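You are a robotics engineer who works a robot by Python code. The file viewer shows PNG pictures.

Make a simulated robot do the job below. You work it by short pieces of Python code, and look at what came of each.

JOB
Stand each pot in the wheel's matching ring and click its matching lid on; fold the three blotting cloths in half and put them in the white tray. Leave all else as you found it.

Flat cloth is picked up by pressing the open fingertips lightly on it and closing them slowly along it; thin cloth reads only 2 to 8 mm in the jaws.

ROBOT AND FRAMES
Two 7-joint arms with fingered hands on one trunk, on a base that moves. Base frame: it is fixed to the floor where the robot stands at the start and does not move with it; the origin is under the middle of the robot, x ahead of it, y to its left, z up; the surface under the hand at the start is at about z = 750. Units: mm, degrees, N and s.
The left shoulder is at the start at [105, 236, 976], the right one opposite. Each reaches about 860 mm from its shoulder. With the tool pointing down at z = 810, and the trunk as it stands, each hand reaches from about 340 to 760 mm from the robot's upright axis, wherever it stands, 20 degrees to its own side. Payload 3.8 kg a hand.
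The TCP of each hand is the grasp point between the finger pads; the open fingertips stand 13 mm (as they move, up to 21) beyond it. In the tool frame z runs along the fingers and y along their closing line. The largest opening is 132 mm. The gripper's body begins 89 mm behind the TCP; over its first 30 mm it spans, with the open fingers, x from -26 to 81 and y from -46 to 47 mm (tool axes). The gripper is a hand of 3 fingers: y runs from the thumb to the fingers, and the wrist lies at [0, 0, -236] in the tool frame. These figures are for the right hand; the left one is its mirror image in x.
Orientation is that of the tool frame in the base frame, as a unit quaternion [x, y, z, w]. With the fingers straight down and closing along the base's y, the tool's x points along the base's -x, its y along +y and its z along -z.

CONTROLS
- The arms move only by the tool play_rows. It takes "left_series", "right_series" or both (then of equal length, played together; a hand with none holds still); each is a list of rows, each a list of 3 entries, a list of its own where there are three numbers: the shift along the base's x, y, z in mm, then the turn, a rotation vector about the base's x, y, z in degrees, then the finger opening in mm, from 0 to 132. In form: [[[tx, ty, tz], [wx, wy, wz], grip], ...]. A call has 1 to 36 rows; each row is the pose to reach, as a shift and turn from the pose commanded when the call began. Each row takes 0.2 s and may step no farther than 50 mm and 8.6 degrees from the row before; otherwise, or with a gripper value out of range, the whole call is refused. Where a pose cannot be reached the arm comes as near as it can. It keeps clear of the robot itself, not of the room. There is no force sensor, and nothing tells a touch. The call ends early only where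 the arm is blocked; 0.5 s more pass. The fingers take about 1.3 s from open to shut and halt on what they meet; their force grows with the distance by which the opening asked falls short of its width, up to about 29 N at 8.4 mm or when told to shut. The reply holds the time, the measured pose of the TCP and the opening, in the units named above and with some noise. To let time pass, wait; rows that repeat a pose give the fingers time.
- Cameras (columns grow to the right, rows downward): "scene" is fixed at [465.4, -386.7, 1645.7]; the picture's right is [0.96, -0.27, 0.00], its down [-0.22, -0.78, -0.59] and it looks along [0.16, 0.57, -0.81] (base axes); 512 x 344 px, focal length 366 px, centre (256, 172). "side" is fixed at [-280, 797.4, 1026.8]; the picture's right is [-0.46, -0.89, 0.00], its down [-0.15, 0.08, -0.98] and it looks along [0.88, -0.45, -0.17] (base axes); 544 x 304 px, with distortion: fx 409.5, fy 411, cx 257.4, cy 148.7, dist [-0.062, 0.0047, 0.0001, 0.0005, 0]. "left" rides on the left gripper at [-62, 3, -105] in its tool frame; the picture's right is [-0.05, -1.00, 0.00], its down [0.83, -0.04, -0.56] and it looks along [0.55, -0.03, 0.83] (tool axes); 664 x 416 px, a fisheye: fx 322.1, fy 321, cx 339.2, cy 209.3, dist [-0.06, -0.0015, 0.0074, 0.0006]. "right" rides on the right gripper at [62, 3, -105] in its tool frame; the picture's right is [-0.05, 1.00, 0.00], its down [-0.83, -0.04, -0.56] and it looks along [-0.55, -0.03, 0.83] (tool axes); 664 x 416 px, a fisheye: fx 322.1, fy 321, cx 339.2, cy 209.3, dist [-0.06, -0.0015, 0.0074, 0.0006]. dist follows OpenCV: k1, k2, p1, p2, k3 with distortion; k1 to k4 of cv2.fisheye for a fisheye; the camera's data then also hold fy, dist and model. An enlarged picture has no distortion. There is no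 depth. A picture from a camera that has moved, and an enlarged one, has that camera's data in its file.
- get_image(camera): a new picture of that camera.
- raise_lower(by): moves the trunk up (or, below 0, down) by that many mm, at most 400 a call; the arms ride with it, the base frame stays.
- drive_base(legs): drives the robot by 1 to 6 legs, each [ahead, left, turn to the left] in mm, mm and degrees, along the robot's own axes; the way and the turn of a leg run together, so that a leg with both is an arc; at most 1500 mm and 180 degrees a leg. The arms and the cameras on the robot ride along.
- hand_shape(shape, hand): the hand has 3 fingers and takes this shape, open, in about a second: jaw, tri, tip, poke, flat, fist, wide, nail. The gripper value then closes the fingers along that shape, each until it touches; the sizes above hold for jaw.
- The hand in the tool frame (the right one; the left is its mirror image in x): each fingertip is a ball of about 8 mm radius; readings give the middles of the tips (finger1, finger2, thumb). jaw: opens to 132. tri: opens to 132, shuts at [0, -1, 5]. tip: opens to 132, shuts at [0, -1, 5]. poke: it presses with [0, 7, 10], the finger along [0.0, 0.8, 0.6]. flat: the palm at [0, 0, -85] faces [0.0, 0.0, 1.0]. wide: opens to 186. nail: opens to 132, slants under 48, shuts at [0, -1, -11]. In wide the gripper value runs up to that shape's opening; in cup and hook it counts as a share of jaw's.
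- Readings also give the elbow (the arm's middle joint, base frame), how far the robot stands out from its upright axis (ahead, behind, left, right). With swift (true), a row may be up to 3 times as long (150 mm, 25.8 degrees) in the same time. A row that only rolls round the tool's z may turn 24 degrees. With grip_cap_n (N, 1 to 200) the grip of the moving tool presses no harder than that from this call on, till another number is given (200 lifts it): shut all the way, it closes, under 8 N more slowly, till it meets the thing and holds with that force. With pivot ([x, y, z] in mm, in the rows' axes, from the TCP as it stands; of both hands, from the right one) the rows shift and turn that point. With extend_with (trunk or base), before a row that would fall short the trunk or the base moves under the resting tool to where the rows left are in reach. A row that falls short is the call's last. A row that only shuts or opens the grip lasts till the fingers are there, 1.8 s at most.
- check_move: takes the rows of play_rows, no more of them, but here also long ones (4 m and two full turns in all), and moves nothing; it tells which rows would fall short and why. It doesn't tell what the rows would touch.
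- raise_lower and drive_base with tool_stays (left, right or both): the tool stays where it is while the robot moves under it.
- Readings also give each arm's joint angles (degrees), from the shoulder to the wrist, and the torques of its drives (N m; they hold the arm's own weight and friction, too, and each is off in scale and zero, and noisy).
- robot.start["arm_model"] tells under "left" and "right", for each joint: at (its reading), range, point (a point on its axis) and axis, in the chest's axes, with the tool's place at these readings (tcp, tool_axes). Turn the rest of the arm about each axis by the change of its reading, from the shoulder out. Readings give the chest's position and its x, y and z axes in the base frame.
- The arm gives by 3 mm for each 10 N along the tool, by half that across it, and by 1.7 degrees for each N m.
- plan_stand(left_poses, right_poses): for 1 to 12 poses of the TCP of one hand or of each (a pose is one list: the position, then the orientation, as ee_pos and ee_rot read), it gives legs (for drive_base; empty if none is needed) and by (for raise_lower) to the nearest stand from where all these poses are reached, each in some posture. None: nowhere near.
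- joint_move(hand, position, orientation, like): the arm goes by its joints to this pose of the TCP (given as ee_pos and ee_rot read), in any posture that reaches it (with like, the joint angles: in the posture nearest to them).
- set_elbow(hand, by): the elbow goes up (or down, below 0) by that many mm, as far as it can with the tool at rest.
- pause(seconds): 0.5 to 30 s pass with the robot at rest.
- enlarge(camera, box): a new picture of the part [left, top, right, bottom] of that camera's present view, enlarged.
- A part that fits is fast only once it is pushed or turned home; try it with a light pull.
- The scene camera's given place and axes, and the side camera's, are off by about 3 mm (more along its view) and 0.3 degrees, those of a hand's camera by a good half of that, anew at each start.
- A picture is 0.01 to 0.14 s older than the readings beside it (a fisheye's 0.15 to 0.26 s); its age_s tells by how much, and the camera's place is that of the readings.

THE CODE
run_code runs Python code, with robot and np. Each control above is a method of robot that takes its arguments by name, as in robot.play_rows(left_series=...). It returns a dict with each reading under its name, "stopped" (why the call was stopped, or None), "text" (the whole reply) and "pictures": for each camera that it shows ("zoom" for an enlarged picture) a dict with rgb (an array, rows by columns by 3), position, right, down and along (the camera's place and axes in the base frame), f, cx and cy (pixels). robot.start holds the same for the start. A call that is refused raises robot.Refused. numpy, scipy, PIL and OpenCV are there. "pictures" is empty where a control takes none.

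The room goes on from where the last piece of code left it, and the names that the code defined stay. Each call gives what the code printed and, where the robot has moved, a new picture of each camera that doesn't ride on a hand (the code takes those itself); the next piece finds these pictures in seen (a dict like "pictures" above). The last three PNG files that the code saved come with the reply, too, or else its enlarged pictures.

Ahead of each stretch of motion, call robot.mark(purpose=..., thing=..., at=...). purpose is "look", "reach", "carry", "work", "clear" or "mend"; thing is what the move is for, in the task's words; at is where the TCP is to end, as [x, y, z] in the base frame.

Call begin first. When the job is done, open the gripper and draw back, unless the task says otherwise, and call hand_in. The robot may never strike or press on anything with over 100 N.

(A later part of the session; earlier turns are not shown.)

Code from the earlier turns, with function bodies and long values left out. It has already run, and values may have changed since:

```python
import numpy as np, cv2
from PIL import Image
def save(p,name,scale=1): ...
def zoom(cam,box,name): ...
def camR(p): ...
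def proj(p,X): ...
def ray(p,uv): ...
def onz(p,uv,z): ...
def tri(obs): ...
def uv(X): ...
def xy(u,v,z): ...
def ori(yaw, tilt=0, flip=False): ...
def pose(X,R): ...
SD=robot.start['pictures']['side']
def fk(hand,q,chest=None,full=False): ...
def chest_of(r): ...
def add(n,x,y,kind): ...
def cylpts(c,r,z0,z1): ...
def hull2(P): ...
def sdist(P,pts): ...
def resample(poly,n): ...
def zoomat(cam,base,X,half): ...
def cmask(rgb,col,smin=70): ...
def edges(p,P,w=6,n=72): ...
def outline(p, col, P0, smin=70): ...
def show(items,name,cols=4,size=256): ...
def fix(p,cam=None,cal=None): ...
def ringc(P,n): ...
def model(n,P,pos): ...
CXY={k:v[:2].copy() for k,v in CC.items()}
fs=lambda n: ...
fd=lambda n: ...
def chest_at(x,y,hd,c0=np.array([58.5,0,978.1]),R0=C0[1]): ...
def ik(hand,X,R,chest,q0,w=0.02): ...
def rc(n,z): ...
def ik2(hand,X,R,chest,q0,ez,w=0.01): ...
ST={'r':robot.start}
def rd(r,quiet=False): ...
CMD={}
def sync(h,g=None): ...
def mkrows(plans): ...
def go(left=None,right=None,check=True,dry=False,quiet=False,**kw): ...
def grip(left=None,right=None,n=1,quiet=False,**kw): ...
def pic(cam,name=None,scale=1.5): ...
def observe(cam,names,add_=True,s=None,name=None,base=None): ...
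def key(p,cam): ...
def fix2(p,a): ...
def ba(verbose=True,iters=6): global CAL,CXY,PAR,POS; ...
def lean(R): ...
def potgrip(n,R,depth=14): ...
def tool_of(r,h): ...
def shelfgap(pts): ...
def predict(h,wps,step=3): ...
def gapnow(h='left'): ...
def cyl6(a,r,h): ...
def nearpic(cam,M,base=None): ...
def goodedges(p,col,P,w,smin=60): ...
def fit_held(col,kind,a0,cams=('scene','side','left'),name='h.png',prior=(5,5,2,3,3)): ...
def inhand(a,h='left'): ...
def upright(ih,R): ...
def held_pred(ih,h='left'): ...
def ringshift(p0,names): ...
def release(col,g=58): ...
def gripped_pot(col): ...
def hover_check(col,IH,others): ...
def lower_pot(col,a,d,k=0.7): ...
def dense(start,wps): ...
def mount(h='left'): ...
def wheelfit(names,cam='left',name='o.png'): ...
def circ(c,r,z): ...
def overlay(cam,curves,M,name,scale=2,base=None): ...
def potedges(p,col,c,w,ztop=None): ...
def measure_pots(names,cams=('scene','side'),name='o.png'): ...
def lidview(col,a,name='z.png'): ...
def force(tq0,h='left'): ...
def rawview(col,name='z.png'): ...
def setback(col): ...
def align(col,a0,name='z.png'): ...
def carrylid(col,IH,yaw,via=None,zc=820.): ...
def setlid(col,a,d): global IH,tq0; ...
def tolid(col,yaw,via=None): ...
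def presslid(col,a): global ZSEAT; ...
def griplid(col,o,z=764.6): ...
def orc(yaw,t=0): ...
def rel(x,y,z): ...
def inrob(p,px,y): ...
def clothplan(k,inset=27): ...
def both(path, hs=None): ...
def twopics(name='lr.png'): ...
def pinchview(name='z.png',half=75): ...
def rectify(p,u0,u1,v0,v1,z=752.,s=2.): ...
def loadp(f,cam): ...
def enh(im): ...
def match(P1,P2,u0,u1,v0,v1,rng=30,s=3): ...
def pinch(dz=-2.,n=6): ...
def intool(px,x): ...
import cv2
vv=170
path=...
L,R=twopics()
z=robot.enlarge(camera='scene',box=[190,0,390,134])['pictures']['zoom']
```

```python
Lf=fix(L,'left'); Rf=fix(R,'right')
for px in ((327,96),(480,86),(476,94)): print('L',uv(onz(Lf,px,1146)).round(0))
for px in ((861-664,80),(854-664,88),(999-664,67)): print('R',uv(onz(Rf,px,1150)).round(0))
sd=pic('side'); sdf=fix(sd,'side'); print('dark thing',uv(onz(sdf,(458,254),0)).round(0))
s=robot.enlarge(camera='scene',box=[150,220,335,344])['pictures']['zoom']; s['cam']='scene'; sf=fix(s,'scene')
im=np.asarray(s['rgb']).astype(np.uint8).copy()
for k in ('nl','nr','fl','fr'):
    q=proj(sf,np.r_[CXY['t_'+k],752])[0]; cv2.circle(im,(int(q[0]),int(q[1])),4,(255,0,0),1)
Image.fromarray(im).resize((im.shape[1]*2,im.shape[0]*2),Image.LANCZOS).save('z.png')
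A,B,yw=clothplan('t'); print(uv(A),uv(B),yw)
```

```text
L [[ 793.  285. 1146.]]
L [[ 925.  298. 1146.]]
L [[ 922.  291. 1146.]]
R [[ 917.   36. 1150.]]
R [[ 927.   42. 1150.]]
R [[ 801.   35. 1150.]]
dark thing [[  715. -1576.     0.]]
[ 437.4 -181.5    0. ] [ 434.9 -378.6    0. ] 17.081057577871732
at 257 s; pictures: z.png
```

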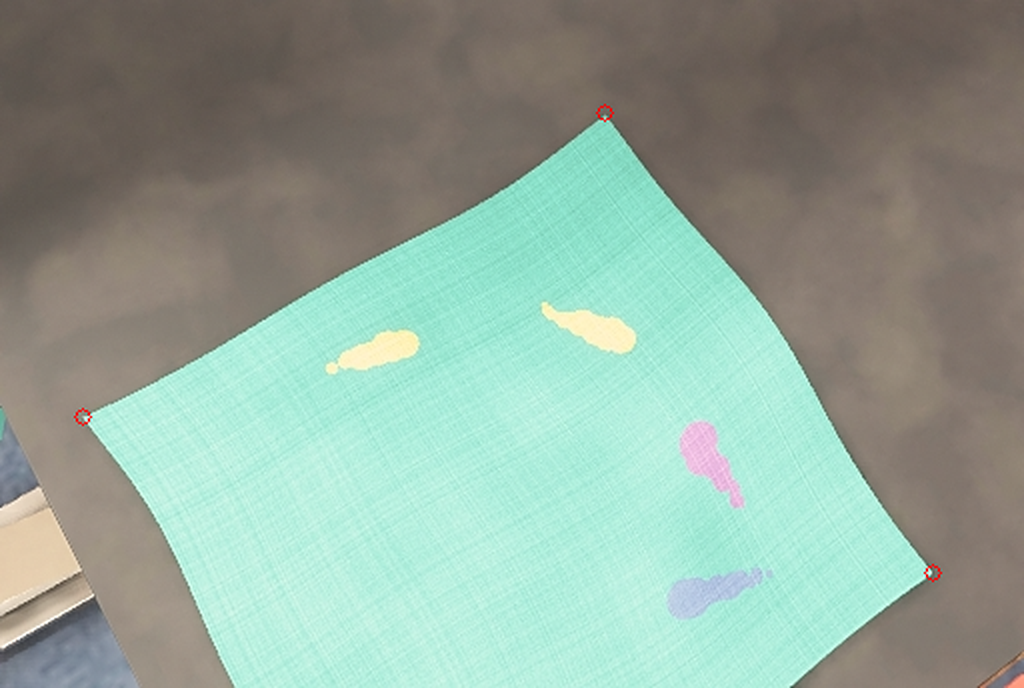

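```python
robot.mark(purpose='reach',thing='teal blotting cloth',at=[float(B[0]),float(B[1]),760.])
r=rd(robot.drive_base(legs=[[0,-297,0]]))
sync('left');sync('right')
b=r['robot x, y, heading']; print(uv(np.array([b[0],b[1],0])),b[2])
m=uv((A+B)/2); HS=np.linalg.norm(A-B)/2+0.5; print(m,HS)
c=uv((CMD['left'][0]+CMD['right'][0])/2); print(c)
path=[(610,c[1]-30,1230,17.8,14,32,220,70),(475,m[1]+22,980,yw,4,32,220,80),(m[0],m[1],825,yw,-1.5,32,160,20),(m[0],m[1],778,yw,-1.5,32,80,5),(m[0],m[1],760,yw,-1.5,32,45,0)]
w=both(path)
go(**w,dry=True)
for h in w: predict(h,w[h],3)
L,R=twopics()
```

```text
t 260.5 stopped None base [190.0, -73.5, 17.8] chest [175.0, -74.9, 1179.0]
  left [739.6, 212.4, 1244.9] [0.796, -0.584, 0.094, -0.128] w 30.6 q [118.1, 35.5, -63.8, 47.7, -94.1, 102.0, 38.0] elbow uv [ 481.1  133.6 1335.3]
  right [799.4, 21.6, 1244.1] [0.796, -0.585, 0.093, -0.124] w 30.2 q [120.1, 34.9, -68.2, 46.5, 89.5, -100.6, -141.6] elbow uv [ 476.3 -381.8 1342.9]
[ 158.4 -128.1    0. ] 17.8
[ 436.1 -280.1    0. ] 99.03765689059655
[ 768.4 -123.8 1244.5]
23 rows: every row is in reach
left fingertips at the last pose, as now bent (base frame): [[447.0, -35.0, 754.0], [454.0, -58.0, 755.0], [497.0, -32.0, 754.0]]
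right fingertips at the last pose, as now bent (base frame): [[512.0, -246.0, 756.0], [505.0, -223.0, 755.0], [555.0, -220.0, 756.0]]
[ 769.1  -23.9 1244.9] [118.  36. -64.  48. -94. 102.  38.] 0.0 elbow [ 480.3  135.2 1334.5] gap 254
[ 693.2  -38.6 1237.8] [116.  43. -61.  73. -88. 107.  56.] 0.0 elbow [ 474.3  180.9 1330.7] gap 266
[ 586.6  -73.6 1184.6] [111.  46. -58.  98. -80. 106.  79.] 0.0 elbow [ 475.8  201.  1313.6] gap 256
[ 528.8 -118.1 1078.1] [104.  40. -63. 111. -83.  98.  94.] 0.0 elbow [ 496.8  177.4 1264.7] gap 213
[ 478.7 -155.9  973.2] [ 97.  30. -71. 115. -92.  92. 104.] 0.0 elbow [ 509.8  139.6 1204.2] gap 178
[ 450.9 -173.3  879.1] [  89.   24.  -80.  112. -101.   86.  106.] 0.0 elbow [ 507.3  118.7 1143.5] gap 171
[ 437.4 -181.   804.3] [  82.   19.  -86.  107. -108.   81.  105.] 0.0 elbow [ 496.9  107.7 1097.1] gap 182
[ 437.4 -181.   766.3] [  79.   18.  -90.  103. -111.   78.  104.] 0.0 elbow [ 489.9  105.1 1076.1] gap 192
[ 437.4 -181.   760. ] [  79.   17.  -90.  102. -112.   77.  103.] 0.0 elbow [ 488.6  104.6 1072.6] gap 194
[ 767.7 -223.8 1244.1] [ 120.   35.  -68.   47.   90. -101. -141.] 0.0 elbow [ 476.2 -381.1 1341.7] gap 258
[ 691.8 -237.8 1237.3] [ 117.   48.  -65.   75.   96. -104. -126.] 0.0 elbow [ 462.5 -453.4 1339.3] gap 277
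[ 585.4 -272.1 1183.6] [ 110.   63.  -61.  106.  105. -102. -109.] 0.0 elbow [ 430.3 -535.  1319. ] gap 293
[ 526.9 -316.5 1077.5] [  97.   74.  -63.  127.  103.  -93. -105.] 0.0 elbow [ 393.8 -595.7 1276.9] gap 255
[ 476.3 -354.1  972.9] [  83.   82.  -69.  139.   92.  -82. -104.] 0.0 elbow [ 357.  -632.7 1239.9] gap 241
[ 448.4 -371.4  878.9] [  71.   81.  -76.  139.   78.  -75. -103.] 0.0 elbow [ 349.2 -642.  1196.9] gap 246
[ 434.9 -379.1  804.2] [  62.   76.  -82.  134.   67.  -70. -103.] 0.0 elbow [ 350.4 -639.9 1155.2] gap 263
[ 434.9 -379.1  766.3] [  59.   73.  -84.  130.   61.  -68. -103.] 0.0 elbow [ 353.5 -634.4 1131.3] gap 275
[ 434.9 -379.1  760. ] [  58.   72.  -84.  129.   61.  -67. -103.] 0.0 elbow [ 353.9 -633.3 1127.3] gap 278
at 260 s; pictures: scene, side, lr.png
```

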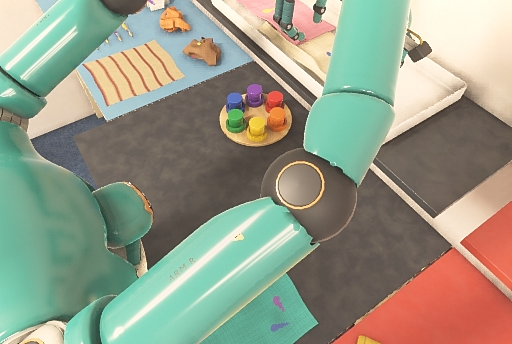

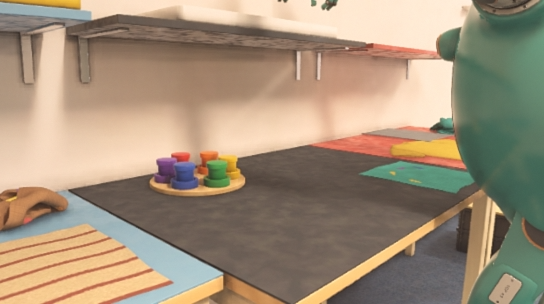

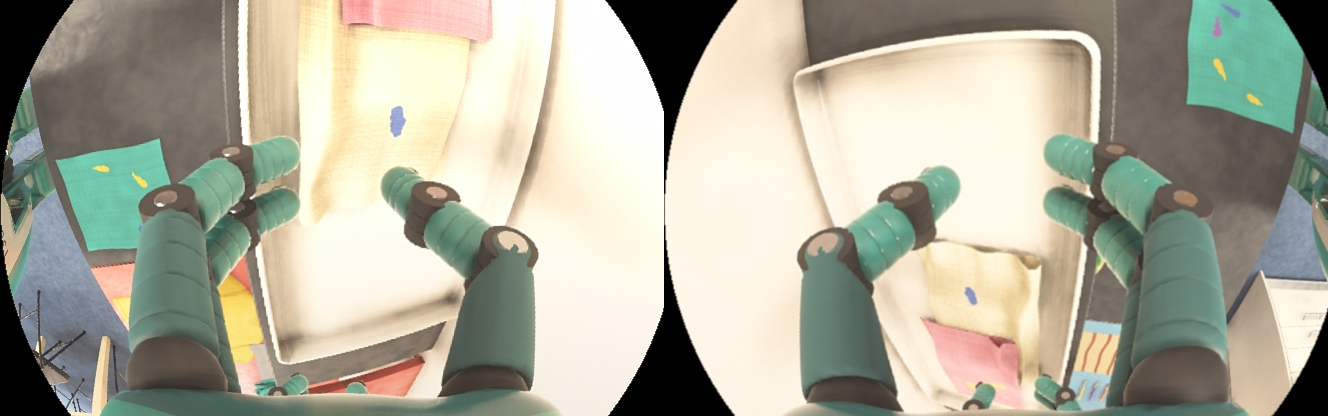

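```python
r=go(**w)
pinch()
L,R=twopics(); pinchview()
```

```text
t 265.5 stopped None base [190.1, -73.9, 17.8] chest [173.2, -75.4, 1179.0]
  left [472.3, -40.3, 764.3] [0.804, -0.594, -0.007, 0.011] w 32.5 q [86.1, 17.1, -96.7, 102.4, -106.7, 69.3, 106.1] elbow uv [ 500.4   88.8 1111.6]
  right [532.1, -225.6, 764.4] [0.806, -0.592, -0.007, 0.005] w 32.8 q [60.3, 72.5, -86.1, 129.5, 61.0, -66.1, -103.1] elbow uv [ 356.  -633.8 1134.2]
  err left [ 0.5 -1.6  4.3] [-0.1 -0.   0. ]
  err right [2.1 2.4 4.4] [ 0.5 -0.4  0.3]
t 267.8 stopped None base [190.1, -73.9, 17.8] chest [173.0, -75.6, 1178.8]
  left [471.2, -41.0, 762.3] [0.804, -0.594, -0.01, 0.014] w 10.0 q [85.8, 17.0, -96.7, 102.0, -106.3, 69.2, 105.7] elbow uv [ 499.9   88.4 1108. ]
  right [530.2, -226.3, 761.3] [0.806, -0.592, -0.009, 0.008] w 7.8 q [60.1, 72.2, -86.2, 129.3, 61.1, -66.1, -103.1] elbow uv [ 357.2 -632.1 1132.6]
[[-11.7, 10.7, 3.2], [12.4, 8.5, 2.5], [0.2, -5.2, 0.1]] [[11.6, 5.7, 2.6], [-11.9, 6.0, 1.8], [-0.4, -3.6, 0.1]]
at 268 s; pictures: scene, side, lr.png, z.png
```

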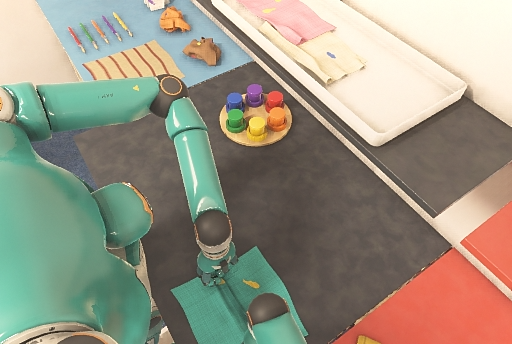

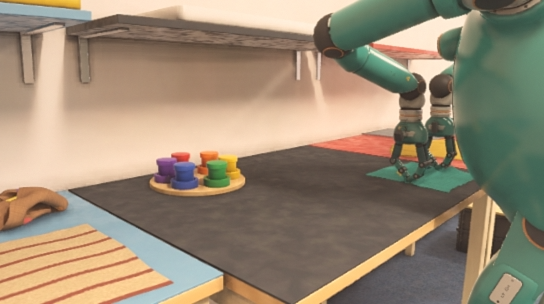

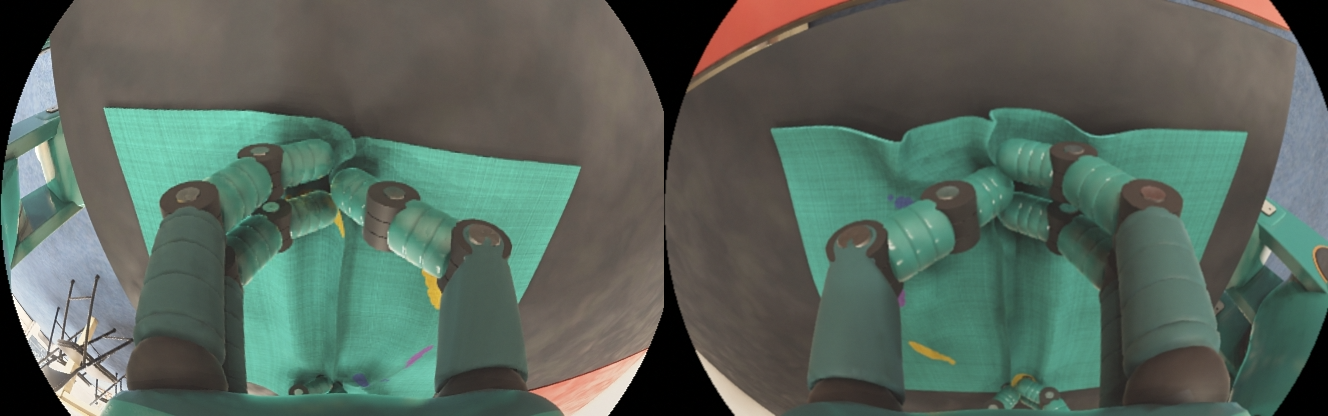

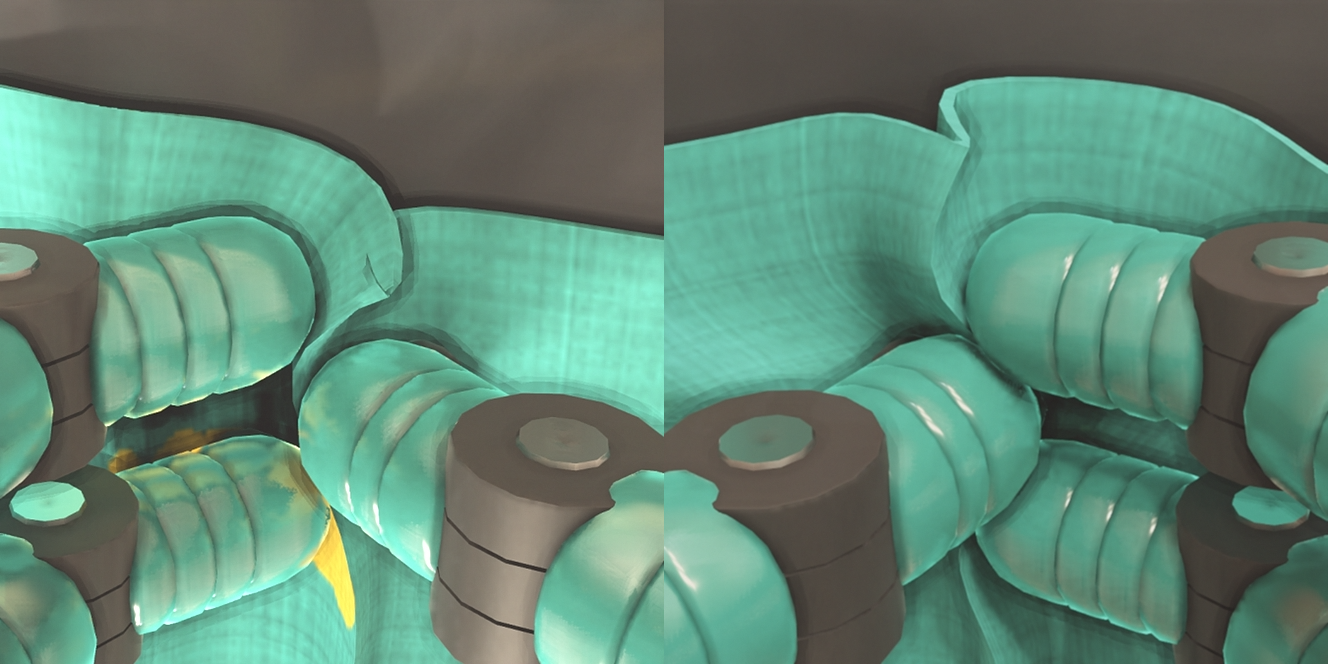

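```python
Lf=fix(L,'left'); Rf=fix(R,'right'); r=ST['r']
print('L tcp',uv(np.array(r['left_ee_pos'])),[uv(onz(Lf,px,752)).round(0).tolist() for px in ((104,108),(581,167))])
print('R tcp',uv(np.array(r['right_ee_pos'])),[uv(onz(Rf,px,752)).round(0).tolist() for px in ((1247-664,131),(771-664,128))])
robot.mark(purpose='work',thing='teal blotting cloth',at=[float(a) for a in xy(m[0]+45,m[1]+20,950)])
path=[(m[0],m[1],785,yw,-1.5,0,40,5),(m[0]+8,m[1]+2,860,yw,0,0,120,30),(m[0]+45,m[1]+20,950,yw,4,0,120,0)]
r=go(**both(path))
L,R=twopics()
z=zoomat('side',SD,xy(m[0]+45,m[1]+20,880),60); save(z,'z.png',2)
```

```text
L tcp [ 436.1 -183.1  762.3] [[[319.0, -145.0, 752.0]], [[556.0, -164.0, 752.0]]]
R tcp [ 435.6 -377.5  761.3] [[[312.0, -402.0, 752.0]], [[538.0, -418.0, 752.0]]]
t 271.0 stopped None base [190.1, -73.9, 17.8] chest [175.2, -76.9, 1179.7]
  left [508.9, -7.7, 948.7] [0.804, -0.593, 0.019, -0.028] w 3.2 q [102.7, 30.4, -81.9, 113.3, -89.9, 81.1, 103.6] elbow uv [ 508.4  130.1 1234.4]
  right [568.7, -193.5, 950.4] [0.805, -0.592, 0.021, -0.029] w 4.6 q [81.1, 81.1, -71.3, 137.7, 87.9, -80.2, -104.3] elbow uv [ 360.1 -637.2 1232.3]
  err left [ 0.4 -1.8 -1.3] [0.1 0.2 0.1]
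  err right [2.  1.7 0.4] [ 0.1 -0.1  0.3]
at 271 s; pictures: scene, side, lr.png, z.png
```

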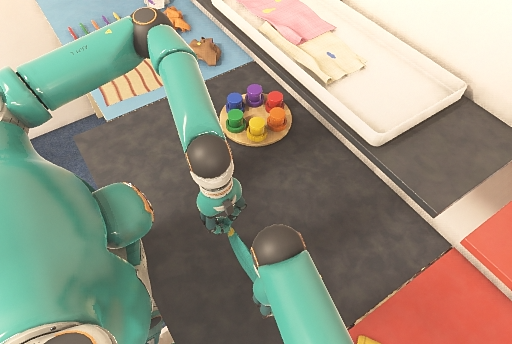

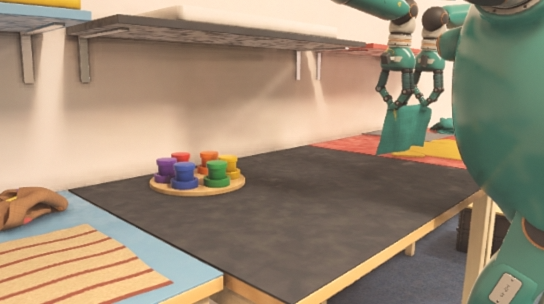

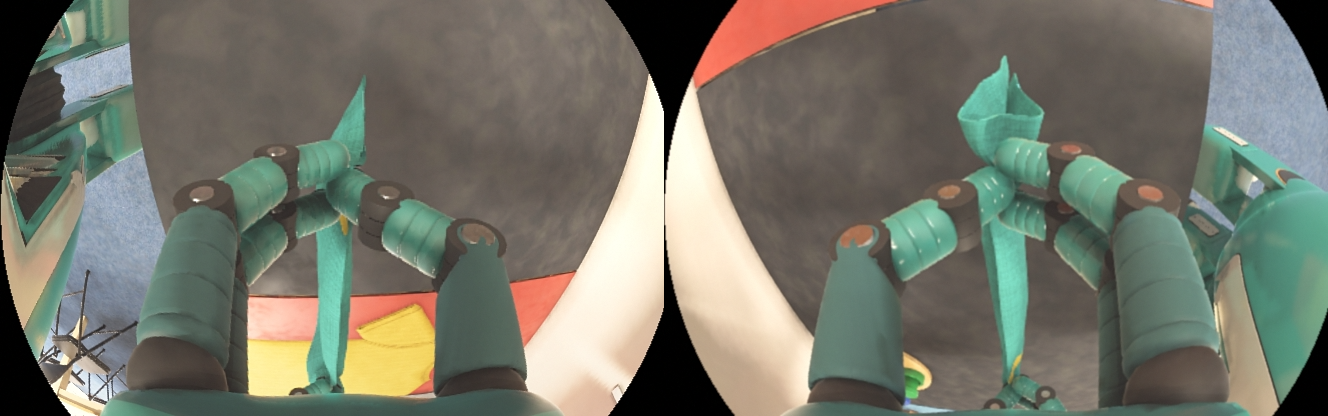

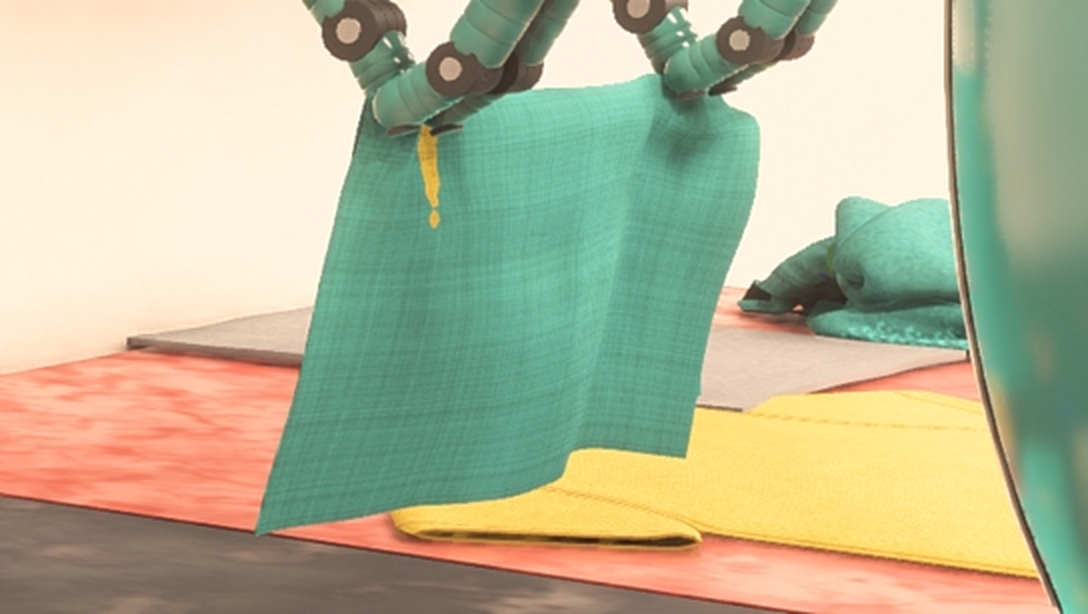

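```python
zr=robot.enlarge(camera='right',box=[270,40,400,170])['pictures']['zoom']; zl=robot.enlarge(camera='left',box=[280,55,410,185])['pictures']['zoom']
Image.fromarray(np.hstack([zl['rgb'],zr['rgb']])).save('z2.png')
zf=fix(z,'side'); Lf=fix(L,'left'); Rf=fix(R,'right')
for n,a,H,b in (('Lnear',(257,535),Lf,(365,76)),('Rnear',(686,458),Rf,(1015-664,73)),('Rfar',(699,395),Rf,(1005-664,56))):
    X,e=tri([(zf,(a[0]/2,a[1]/2)),(H,b)]); print(n,uv(X),e)
s=robot.enlarge(camera='scene',box=[200,210,300,277])['pictures']['zoom']; save(s,'z.png',2)
vv=-122
path=[(565,vv-45,1290,17.8,42,0,200,110),(740,vv,1345,17.8,54,0,200,60),(908,vv,1302,17.8,55,0,140,0)]
w=both(path); go(**w,dry=True)
```

```text
Lnear [ 510.9 -137.6  815.2] [[-0.2, -0.0], [-0.1, 0.0]]
Rnear [ 482.6 -382.1  812.7] [[1.8, 0.3], [-1.4, 0.6]]
Rfar [ 487.2 -398.5  832.5] [[0.7, 0.1], [-0.6, 0.3]]
23 rows: every row is in reach
left fingertips at the last pose, as now bent (base frame): [[869.0, 266.0, 1295.0], [877.0, 244.0, 1294.0], [875.0, 256.0, 1303.0]]
right fingertips at the last pose, as now bent (base frame): [[937.0, 56.0, 1297.0], [929.0, 79.0, 1297.0], [936.0, 69.0, 1305.0]]
at 271 s; pictures: scene, side, z2.png, z.png
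```

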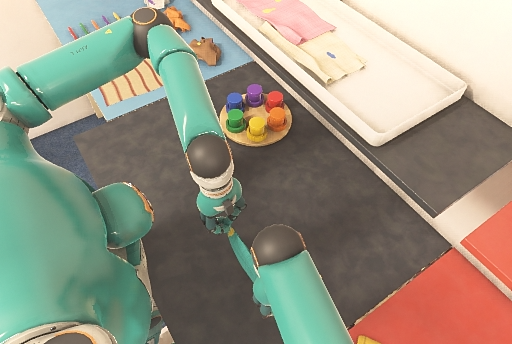

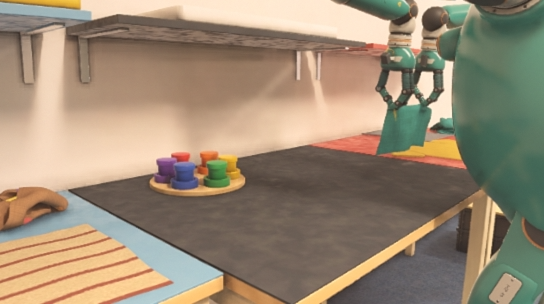

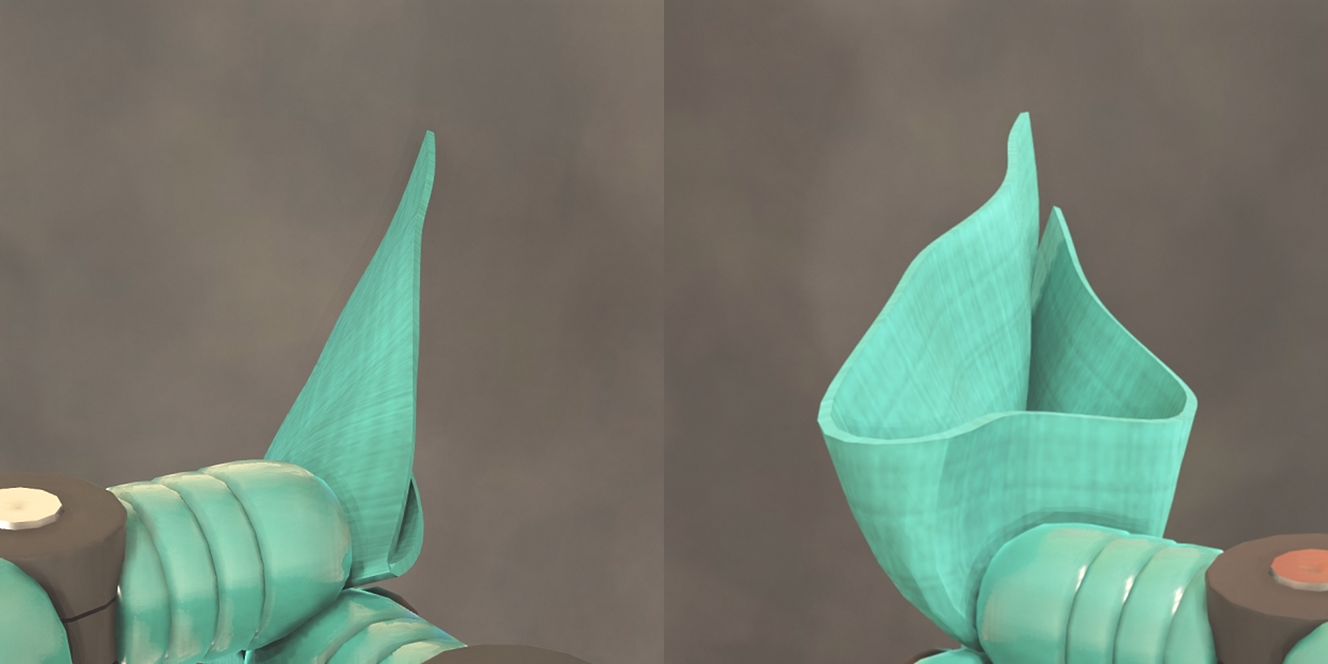

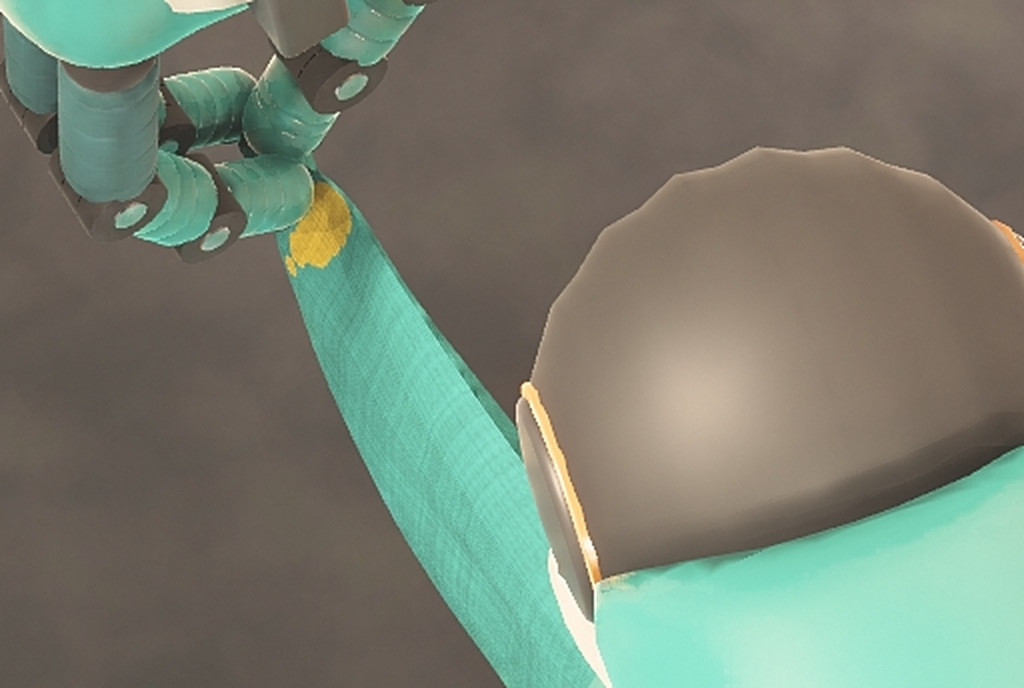

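```python
vv=-119
robot.mark(purpose='carry',thing='teal blotting cloth',at=[float(a) for a in xy(816,vv,1183)])
path=[(565,vv-45,1290,17.8,42,0,200,110),(740,vv,1345,17.8,53,0,200,60),(902,vv,1302,17.8,53,0,140,0)]
r=go(**both(path))
L,R=twopics()
z=robot.enlarge(camera='scene',box=[300,0,500,134])['pictures']['zoom']; save(z,'z.png',2)
s=robot.enlarge(camera='side',box=[230,0,390,90])['pictures']['zoom']; s['cam']='side'; save(s,'z2.png',2)
```

```text
t 276.5 stopped None base [190.1, -73.9, 17.8] chest [175.6, -76.7, 1179.4]
  left [866.2, 256.3, 1300.5] [0.723, -0.529, 0.263, -0.359] w 0.0 q [118.6, 35.3, -72.5, 45.2, -109.5, 68.1, 39.0] elbow uv [ 480.5  127.2 1329.5]
  right [926.3, 69.9, 1304.5] [0.725, -0.525, 0.263, -0.36] w 3.1 q [117.9, 31.8, -66.8, 42.4, 65.5, -70.3, -142.0] elbow uv [ 483.2 -367.4 1327.4]
  err left [ 1.3 -0.4 -1.5] [-0.1  0.2 -0.2]
  err right [0.8 1.8 2.5] [-0.2 -0.   0.3]
at 277 s; pictures: scene, side, lr.png, z.png, z2.png
```

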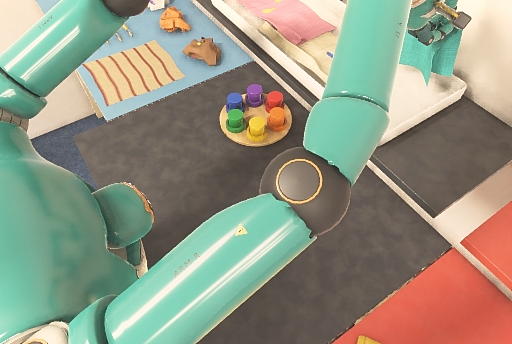

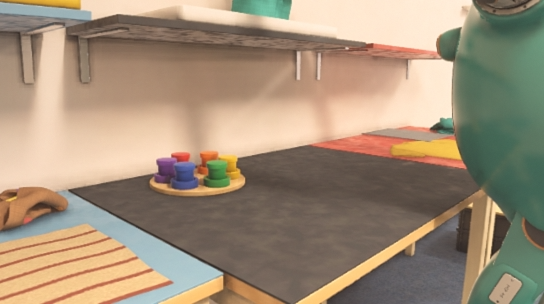

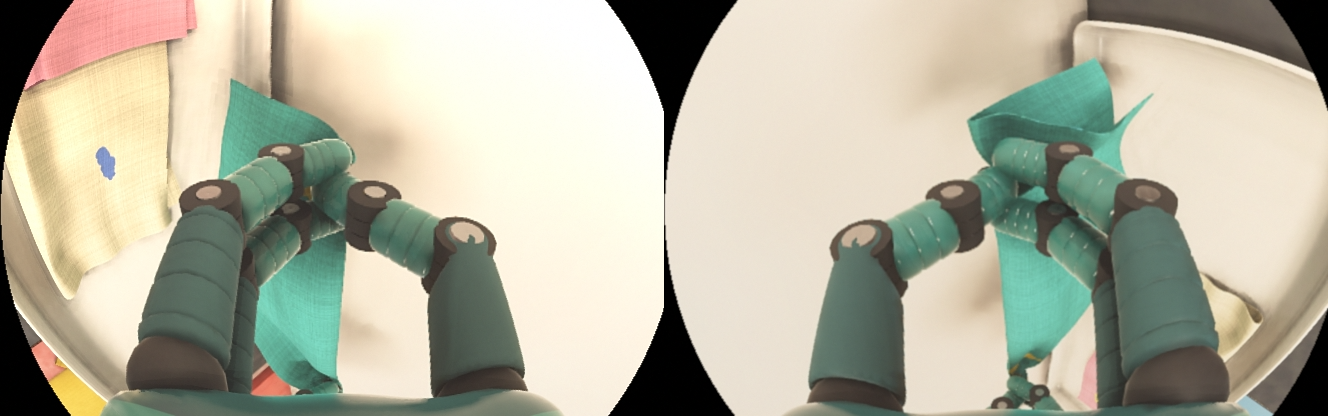

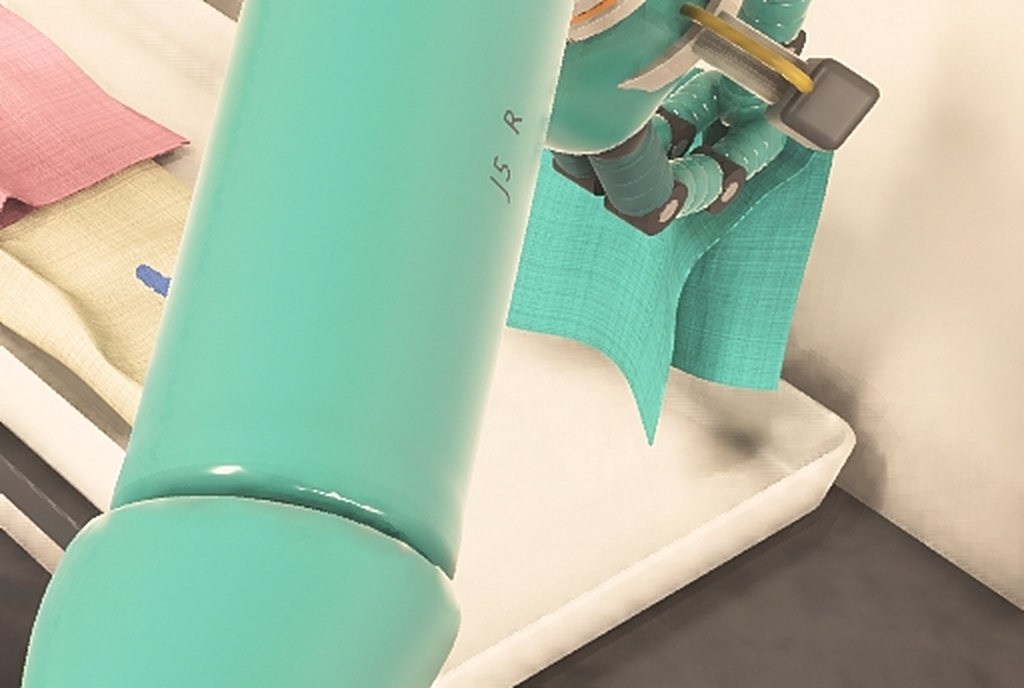

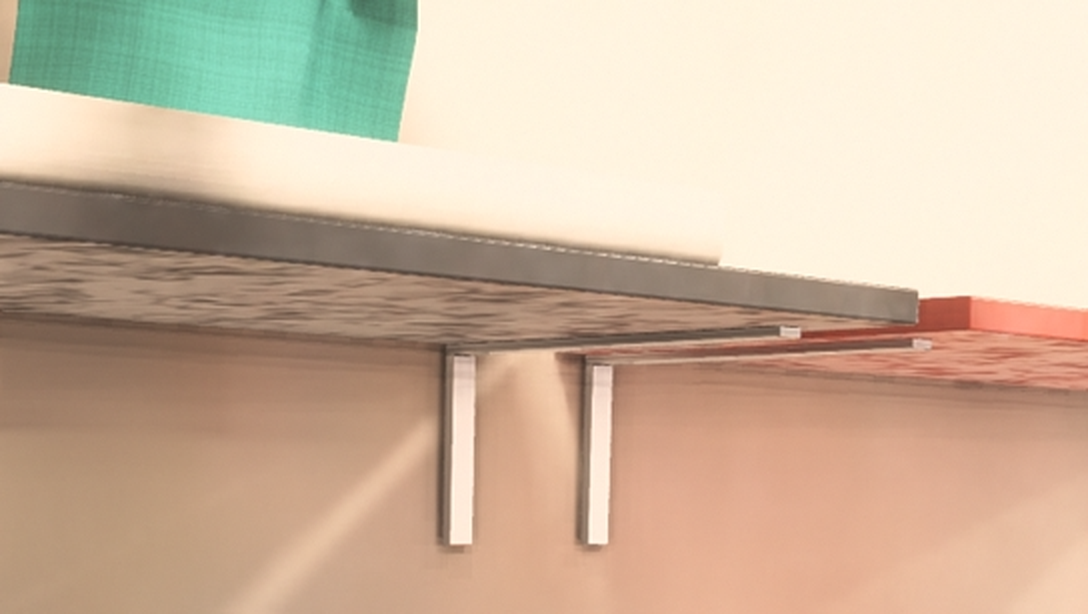

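```python
z['cam']='scene'; zf=fix(z,'scene'); Lf=fix(L,'left'); Rf=fix(R,'right')
for n,a,b in (('Rnear',(651,445),(1153-664,94)),('Rfar',(778,390),(1098-664,59))):
    X,e=tri([(zf,(a[0]/2,a[1]/2)),(Rf,b)]); print(n,uv(X),e)
for zz in (1160,1170,1180,1190): print(zz,uv(onz(Lf,(231,79),zz)).round(0))
zr=robot.enlarge(camera='right',box=[290,30,510,250])['pictures']['zoom']; zl=robot.enlarge(camera='left',box=[190,50,410,270])['pictures']['zoom']
Image.fromarray(np.hstack([zl['rgb'],zr['rgb']])).save('z2.png')
zr=robot.enlarge(camera='right',box=[310,250,470,410])['pictures']['zoom']; zl=robot.enlarge(camera='left',box=[220,250,380,410])['pictures']['zoom']
Image.fromarray(np.hstack([zl['rgb'],zr['rgb']])).save('z.png')
print(ST['r']['left_fingertips'],ST['r']['right_fingertips'])
```

```text
Rnear [ 909.8 -238.2 1174.2] [[2.1, 0.7], [0.7, 2.3]]
Rfar [ 935.6 -259.4 1203.5] [[0.6, -0.0], [0.3, 0.5]]
1160 [[ 953.    2. 1160.]]
1170 [[ 946.    4. 1170.]]
1180 [[ 939.    6. 1180.]]
1190 [[ 933.    8. 1190.]]
[[-12.3, 4.4, 3.6], [11.8, 0.5, 1.8], [-0.3, 1.7, -1.5]] [[13.1, 5.6, 2.8], [-11.4, 0.9, 1.4], [-0.7, -3.1, 0.2]]
at 277 s; pictures: z2.png, z.png
```

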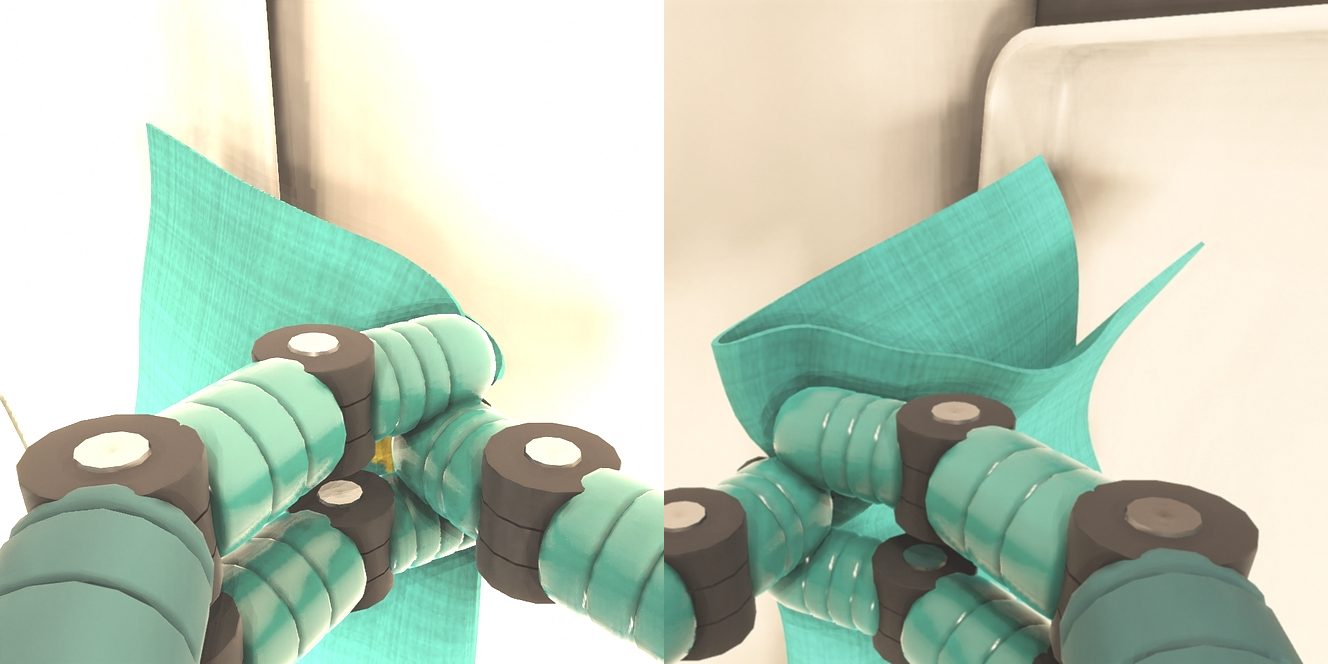

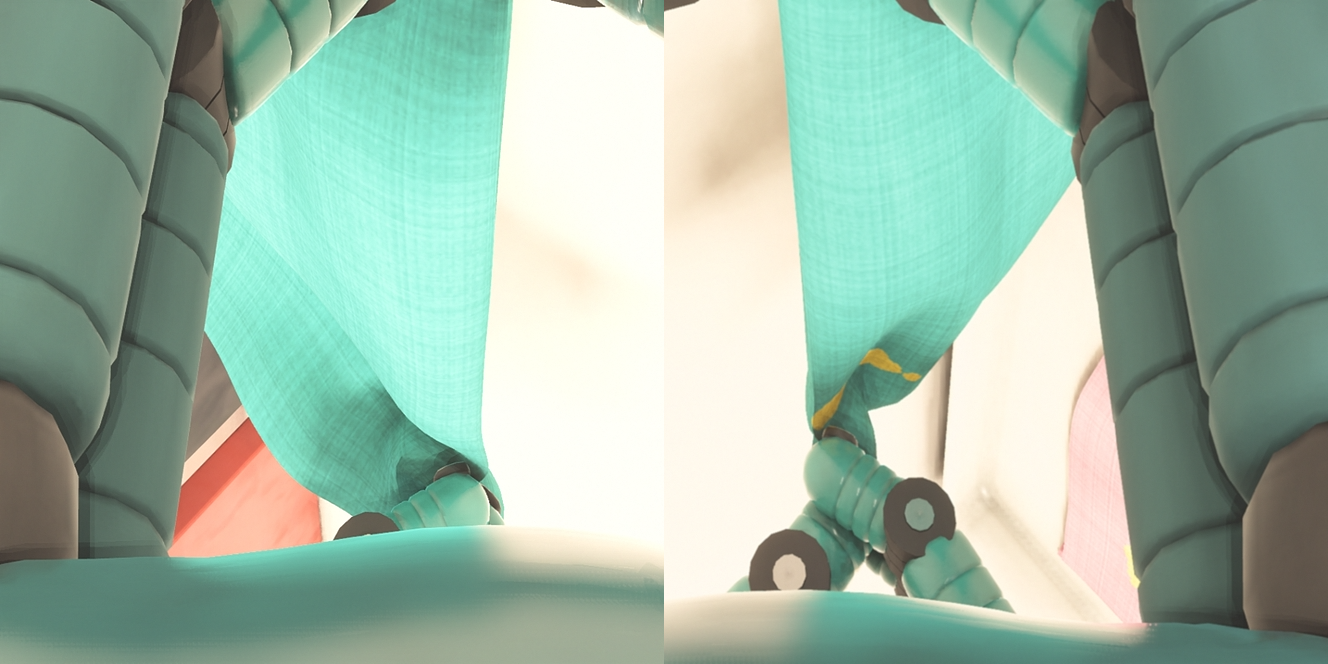

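```python
vv=-114
path=[(901,vv-2,1275,17.8,51,0,70,10),(872,vv,1238,17.8,43,0,80,15),(841,vv,1205,17.8,32,0,80,15),(808,vv,1184,17.8,20,0,70,0)]
r=go(**both(path))
L,R=twopics()
z=robot.enlarge(camera='scene',box=[300,0,500,134])['pictures']['zoom']; save(z,'z.png',2)
```

```text
t 280.1 stopped None base [190.1, -73.9, 17.8] chest [176.3, -75.7, 1179.5]
  left [776.7, 231.9, 1182.6] [0.796, -0.581, 0.101, -0.138] w 0.0 q [114.1, 34.8, -70.7, 45.9, -92.7, 92.1, 36.0] elbow uv [ 492.6  135.8 1308.1]
  right [834.9, 45.0, 1184.4] [0.796, -0.579, 0.102, -0.143] w 0.0 q [113.4, 30.7, -65.2, 43.7, 82.0, -93.9, -143.3] elbow uv [ 492.6 -369.5 1301. ]
  err left [ 2.8 -0.9 -1.4] [-0.1  0.3 -0.1]
  err right [0.5 0.8 0.4] [ 0.2 -0.2  0.2]
at 280 s; pictures: scene, side, lr.png, z.png
```

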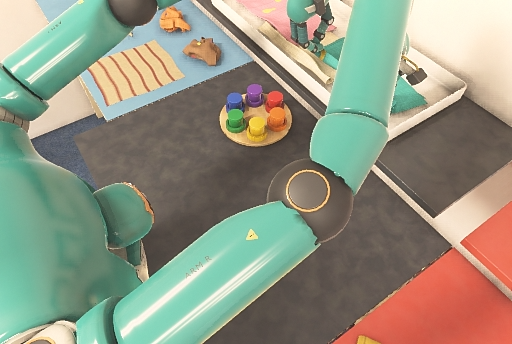

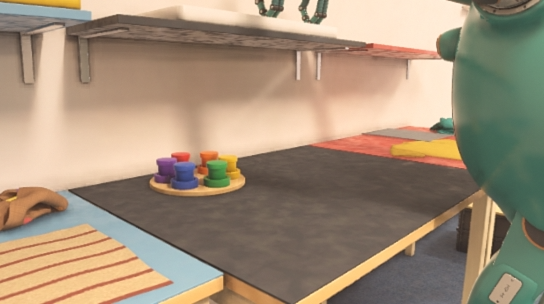

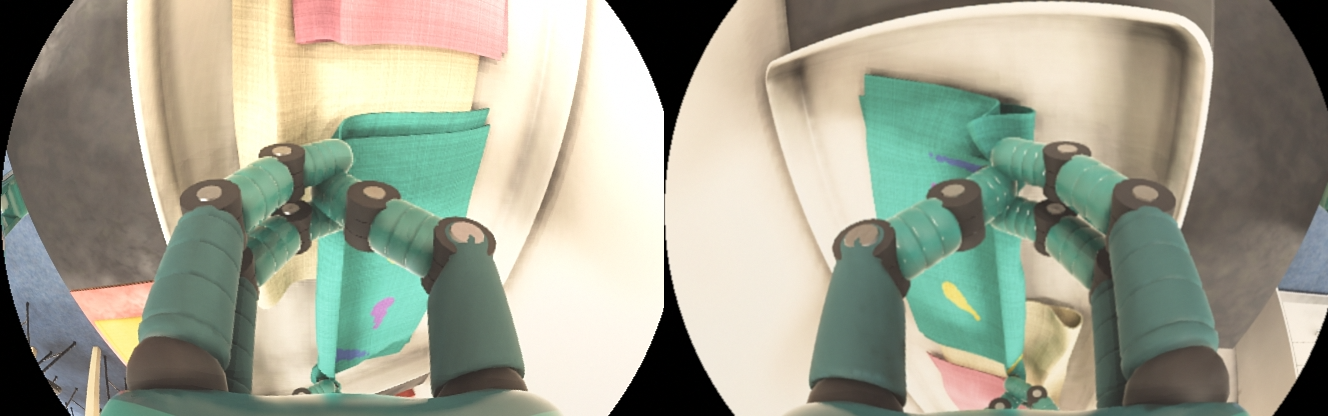

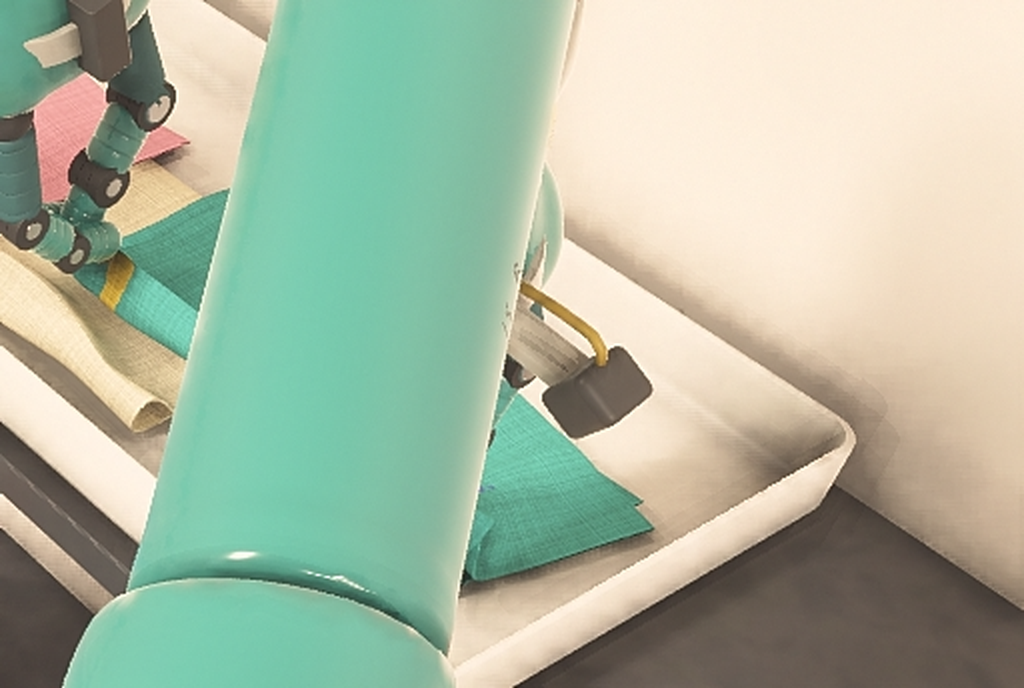

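```python
robot.mark(purpose='clear',thing='teal blotting cloth',at=[float(a) for a in xy(765,vv,1245)])
r=go(**both([(798,vv,1182,17.8,16,0,40,0),(792,vv,1184,17.8,14,28,35,0),(787,vv,1195,17.8,14,30,35,3),(765,vv,1245,17.8,17,32,100,0)]))
L,R=twopics()
z=robot.enlarge(camera='scene',box=[300,0,500,134])['pictures']['zoom']; save(z,'z.png',2)
```

```text
t 282.8 stopped None base [190.1, -73.9, 17.8] chest [176.1, -75.5, 1179.5]
  left [734.7, 219.0, 1244.9] [0.8, -0.582, 0.086, -0.117] w 30.6 q [119.9, 37.1, -68.8, 47.5, -88.8, 101.3, 37.5] elbow uv [ 477.9  138.5 1344.3]
  right [794.9, 32.0, 1245.1] [0.799, -0.582, 0.089, -0.119] w 31.1 q [118.9, 32.1, -62.1, 44.4, 84.4, -103.6, -142.0] elbow uv [ 480.  -368.7 1333.2]
  err left [ 1.7 -0.6 -0.1] [-0.2  0.3  0.1]
  err right [1.4 1.  0.1] [-0.2 -0.2  0. ]
at 283 s; pictures: scene, side, lr.png, z.png
```

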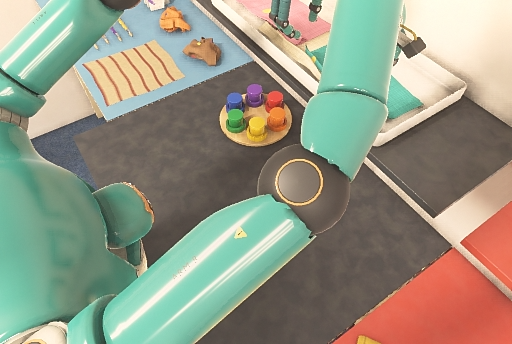

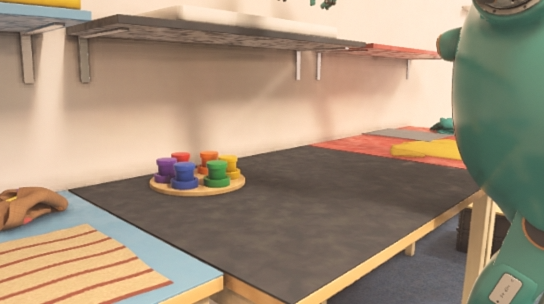

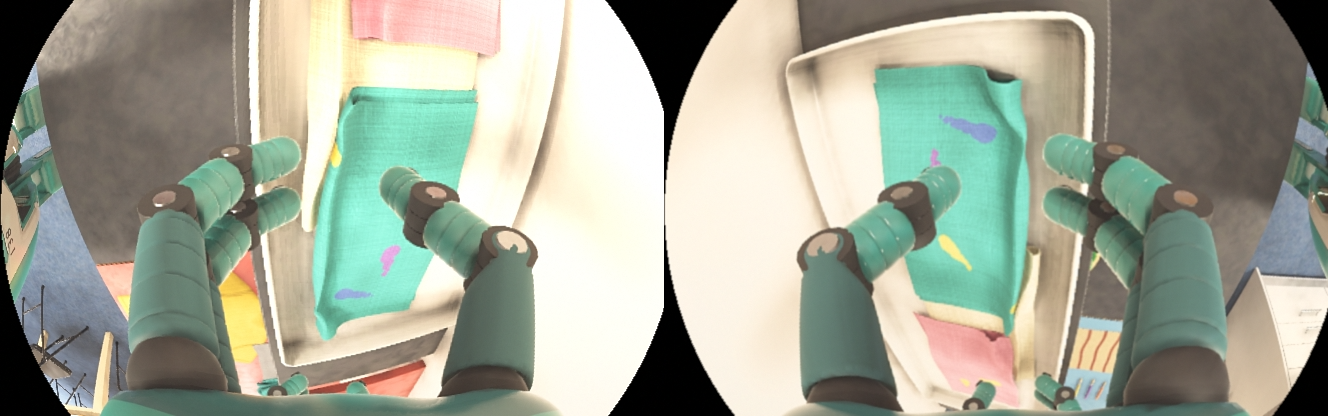

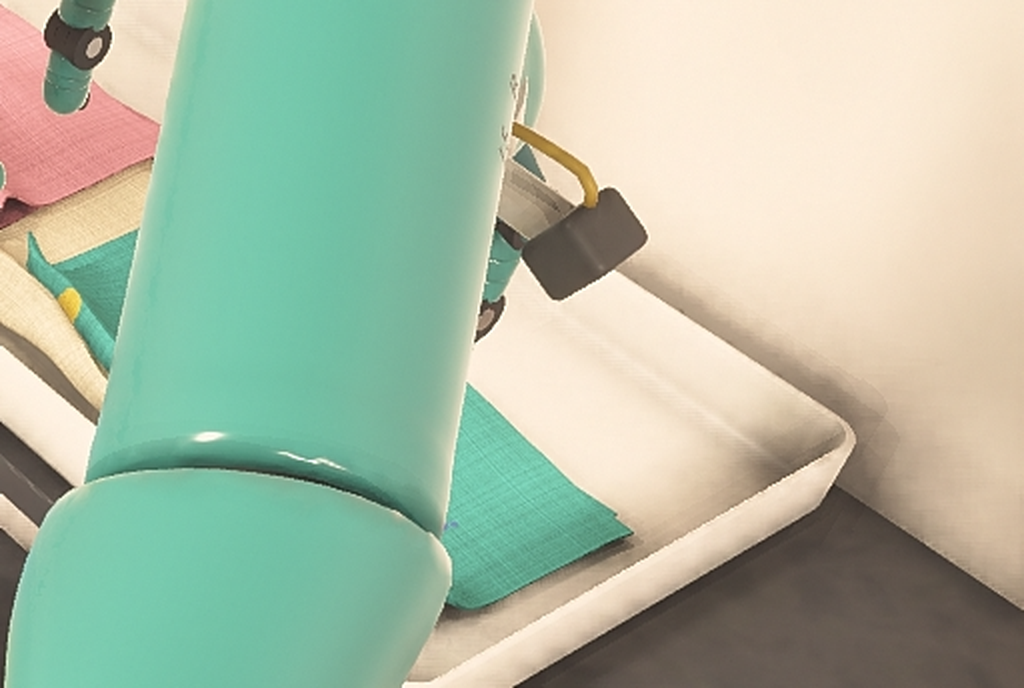

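```python
zl=robot.enlarge(camera='left',box=[270,60,430,220])['pictures']['zoom']; zr=robot.enlarge(camera='right',box=[270,220,430,380])['pictures']['zoom']
Image.fromarray(np.hstack([zl['rgb'],zr['rgb']])).save('z2.png')
z=robot.enlarge(camera='scene',box=[270,20,360,80])['pictures']['zoom']; save(z,'z.png',2)
zl2=robot.enlarge(camera='left',box=[260,200,420,360])['pictures']['zoom']; zr2=robot.enlarge(camera='right',box=[240,40,400,200])['pictures']['zoom']
Image.fromarray(np.hstack([zl2['rgb'],zr2['rgb']])).save('z3.png')
```

```text
at 283 s; pictures: z2.png, z.png, z3.png
```

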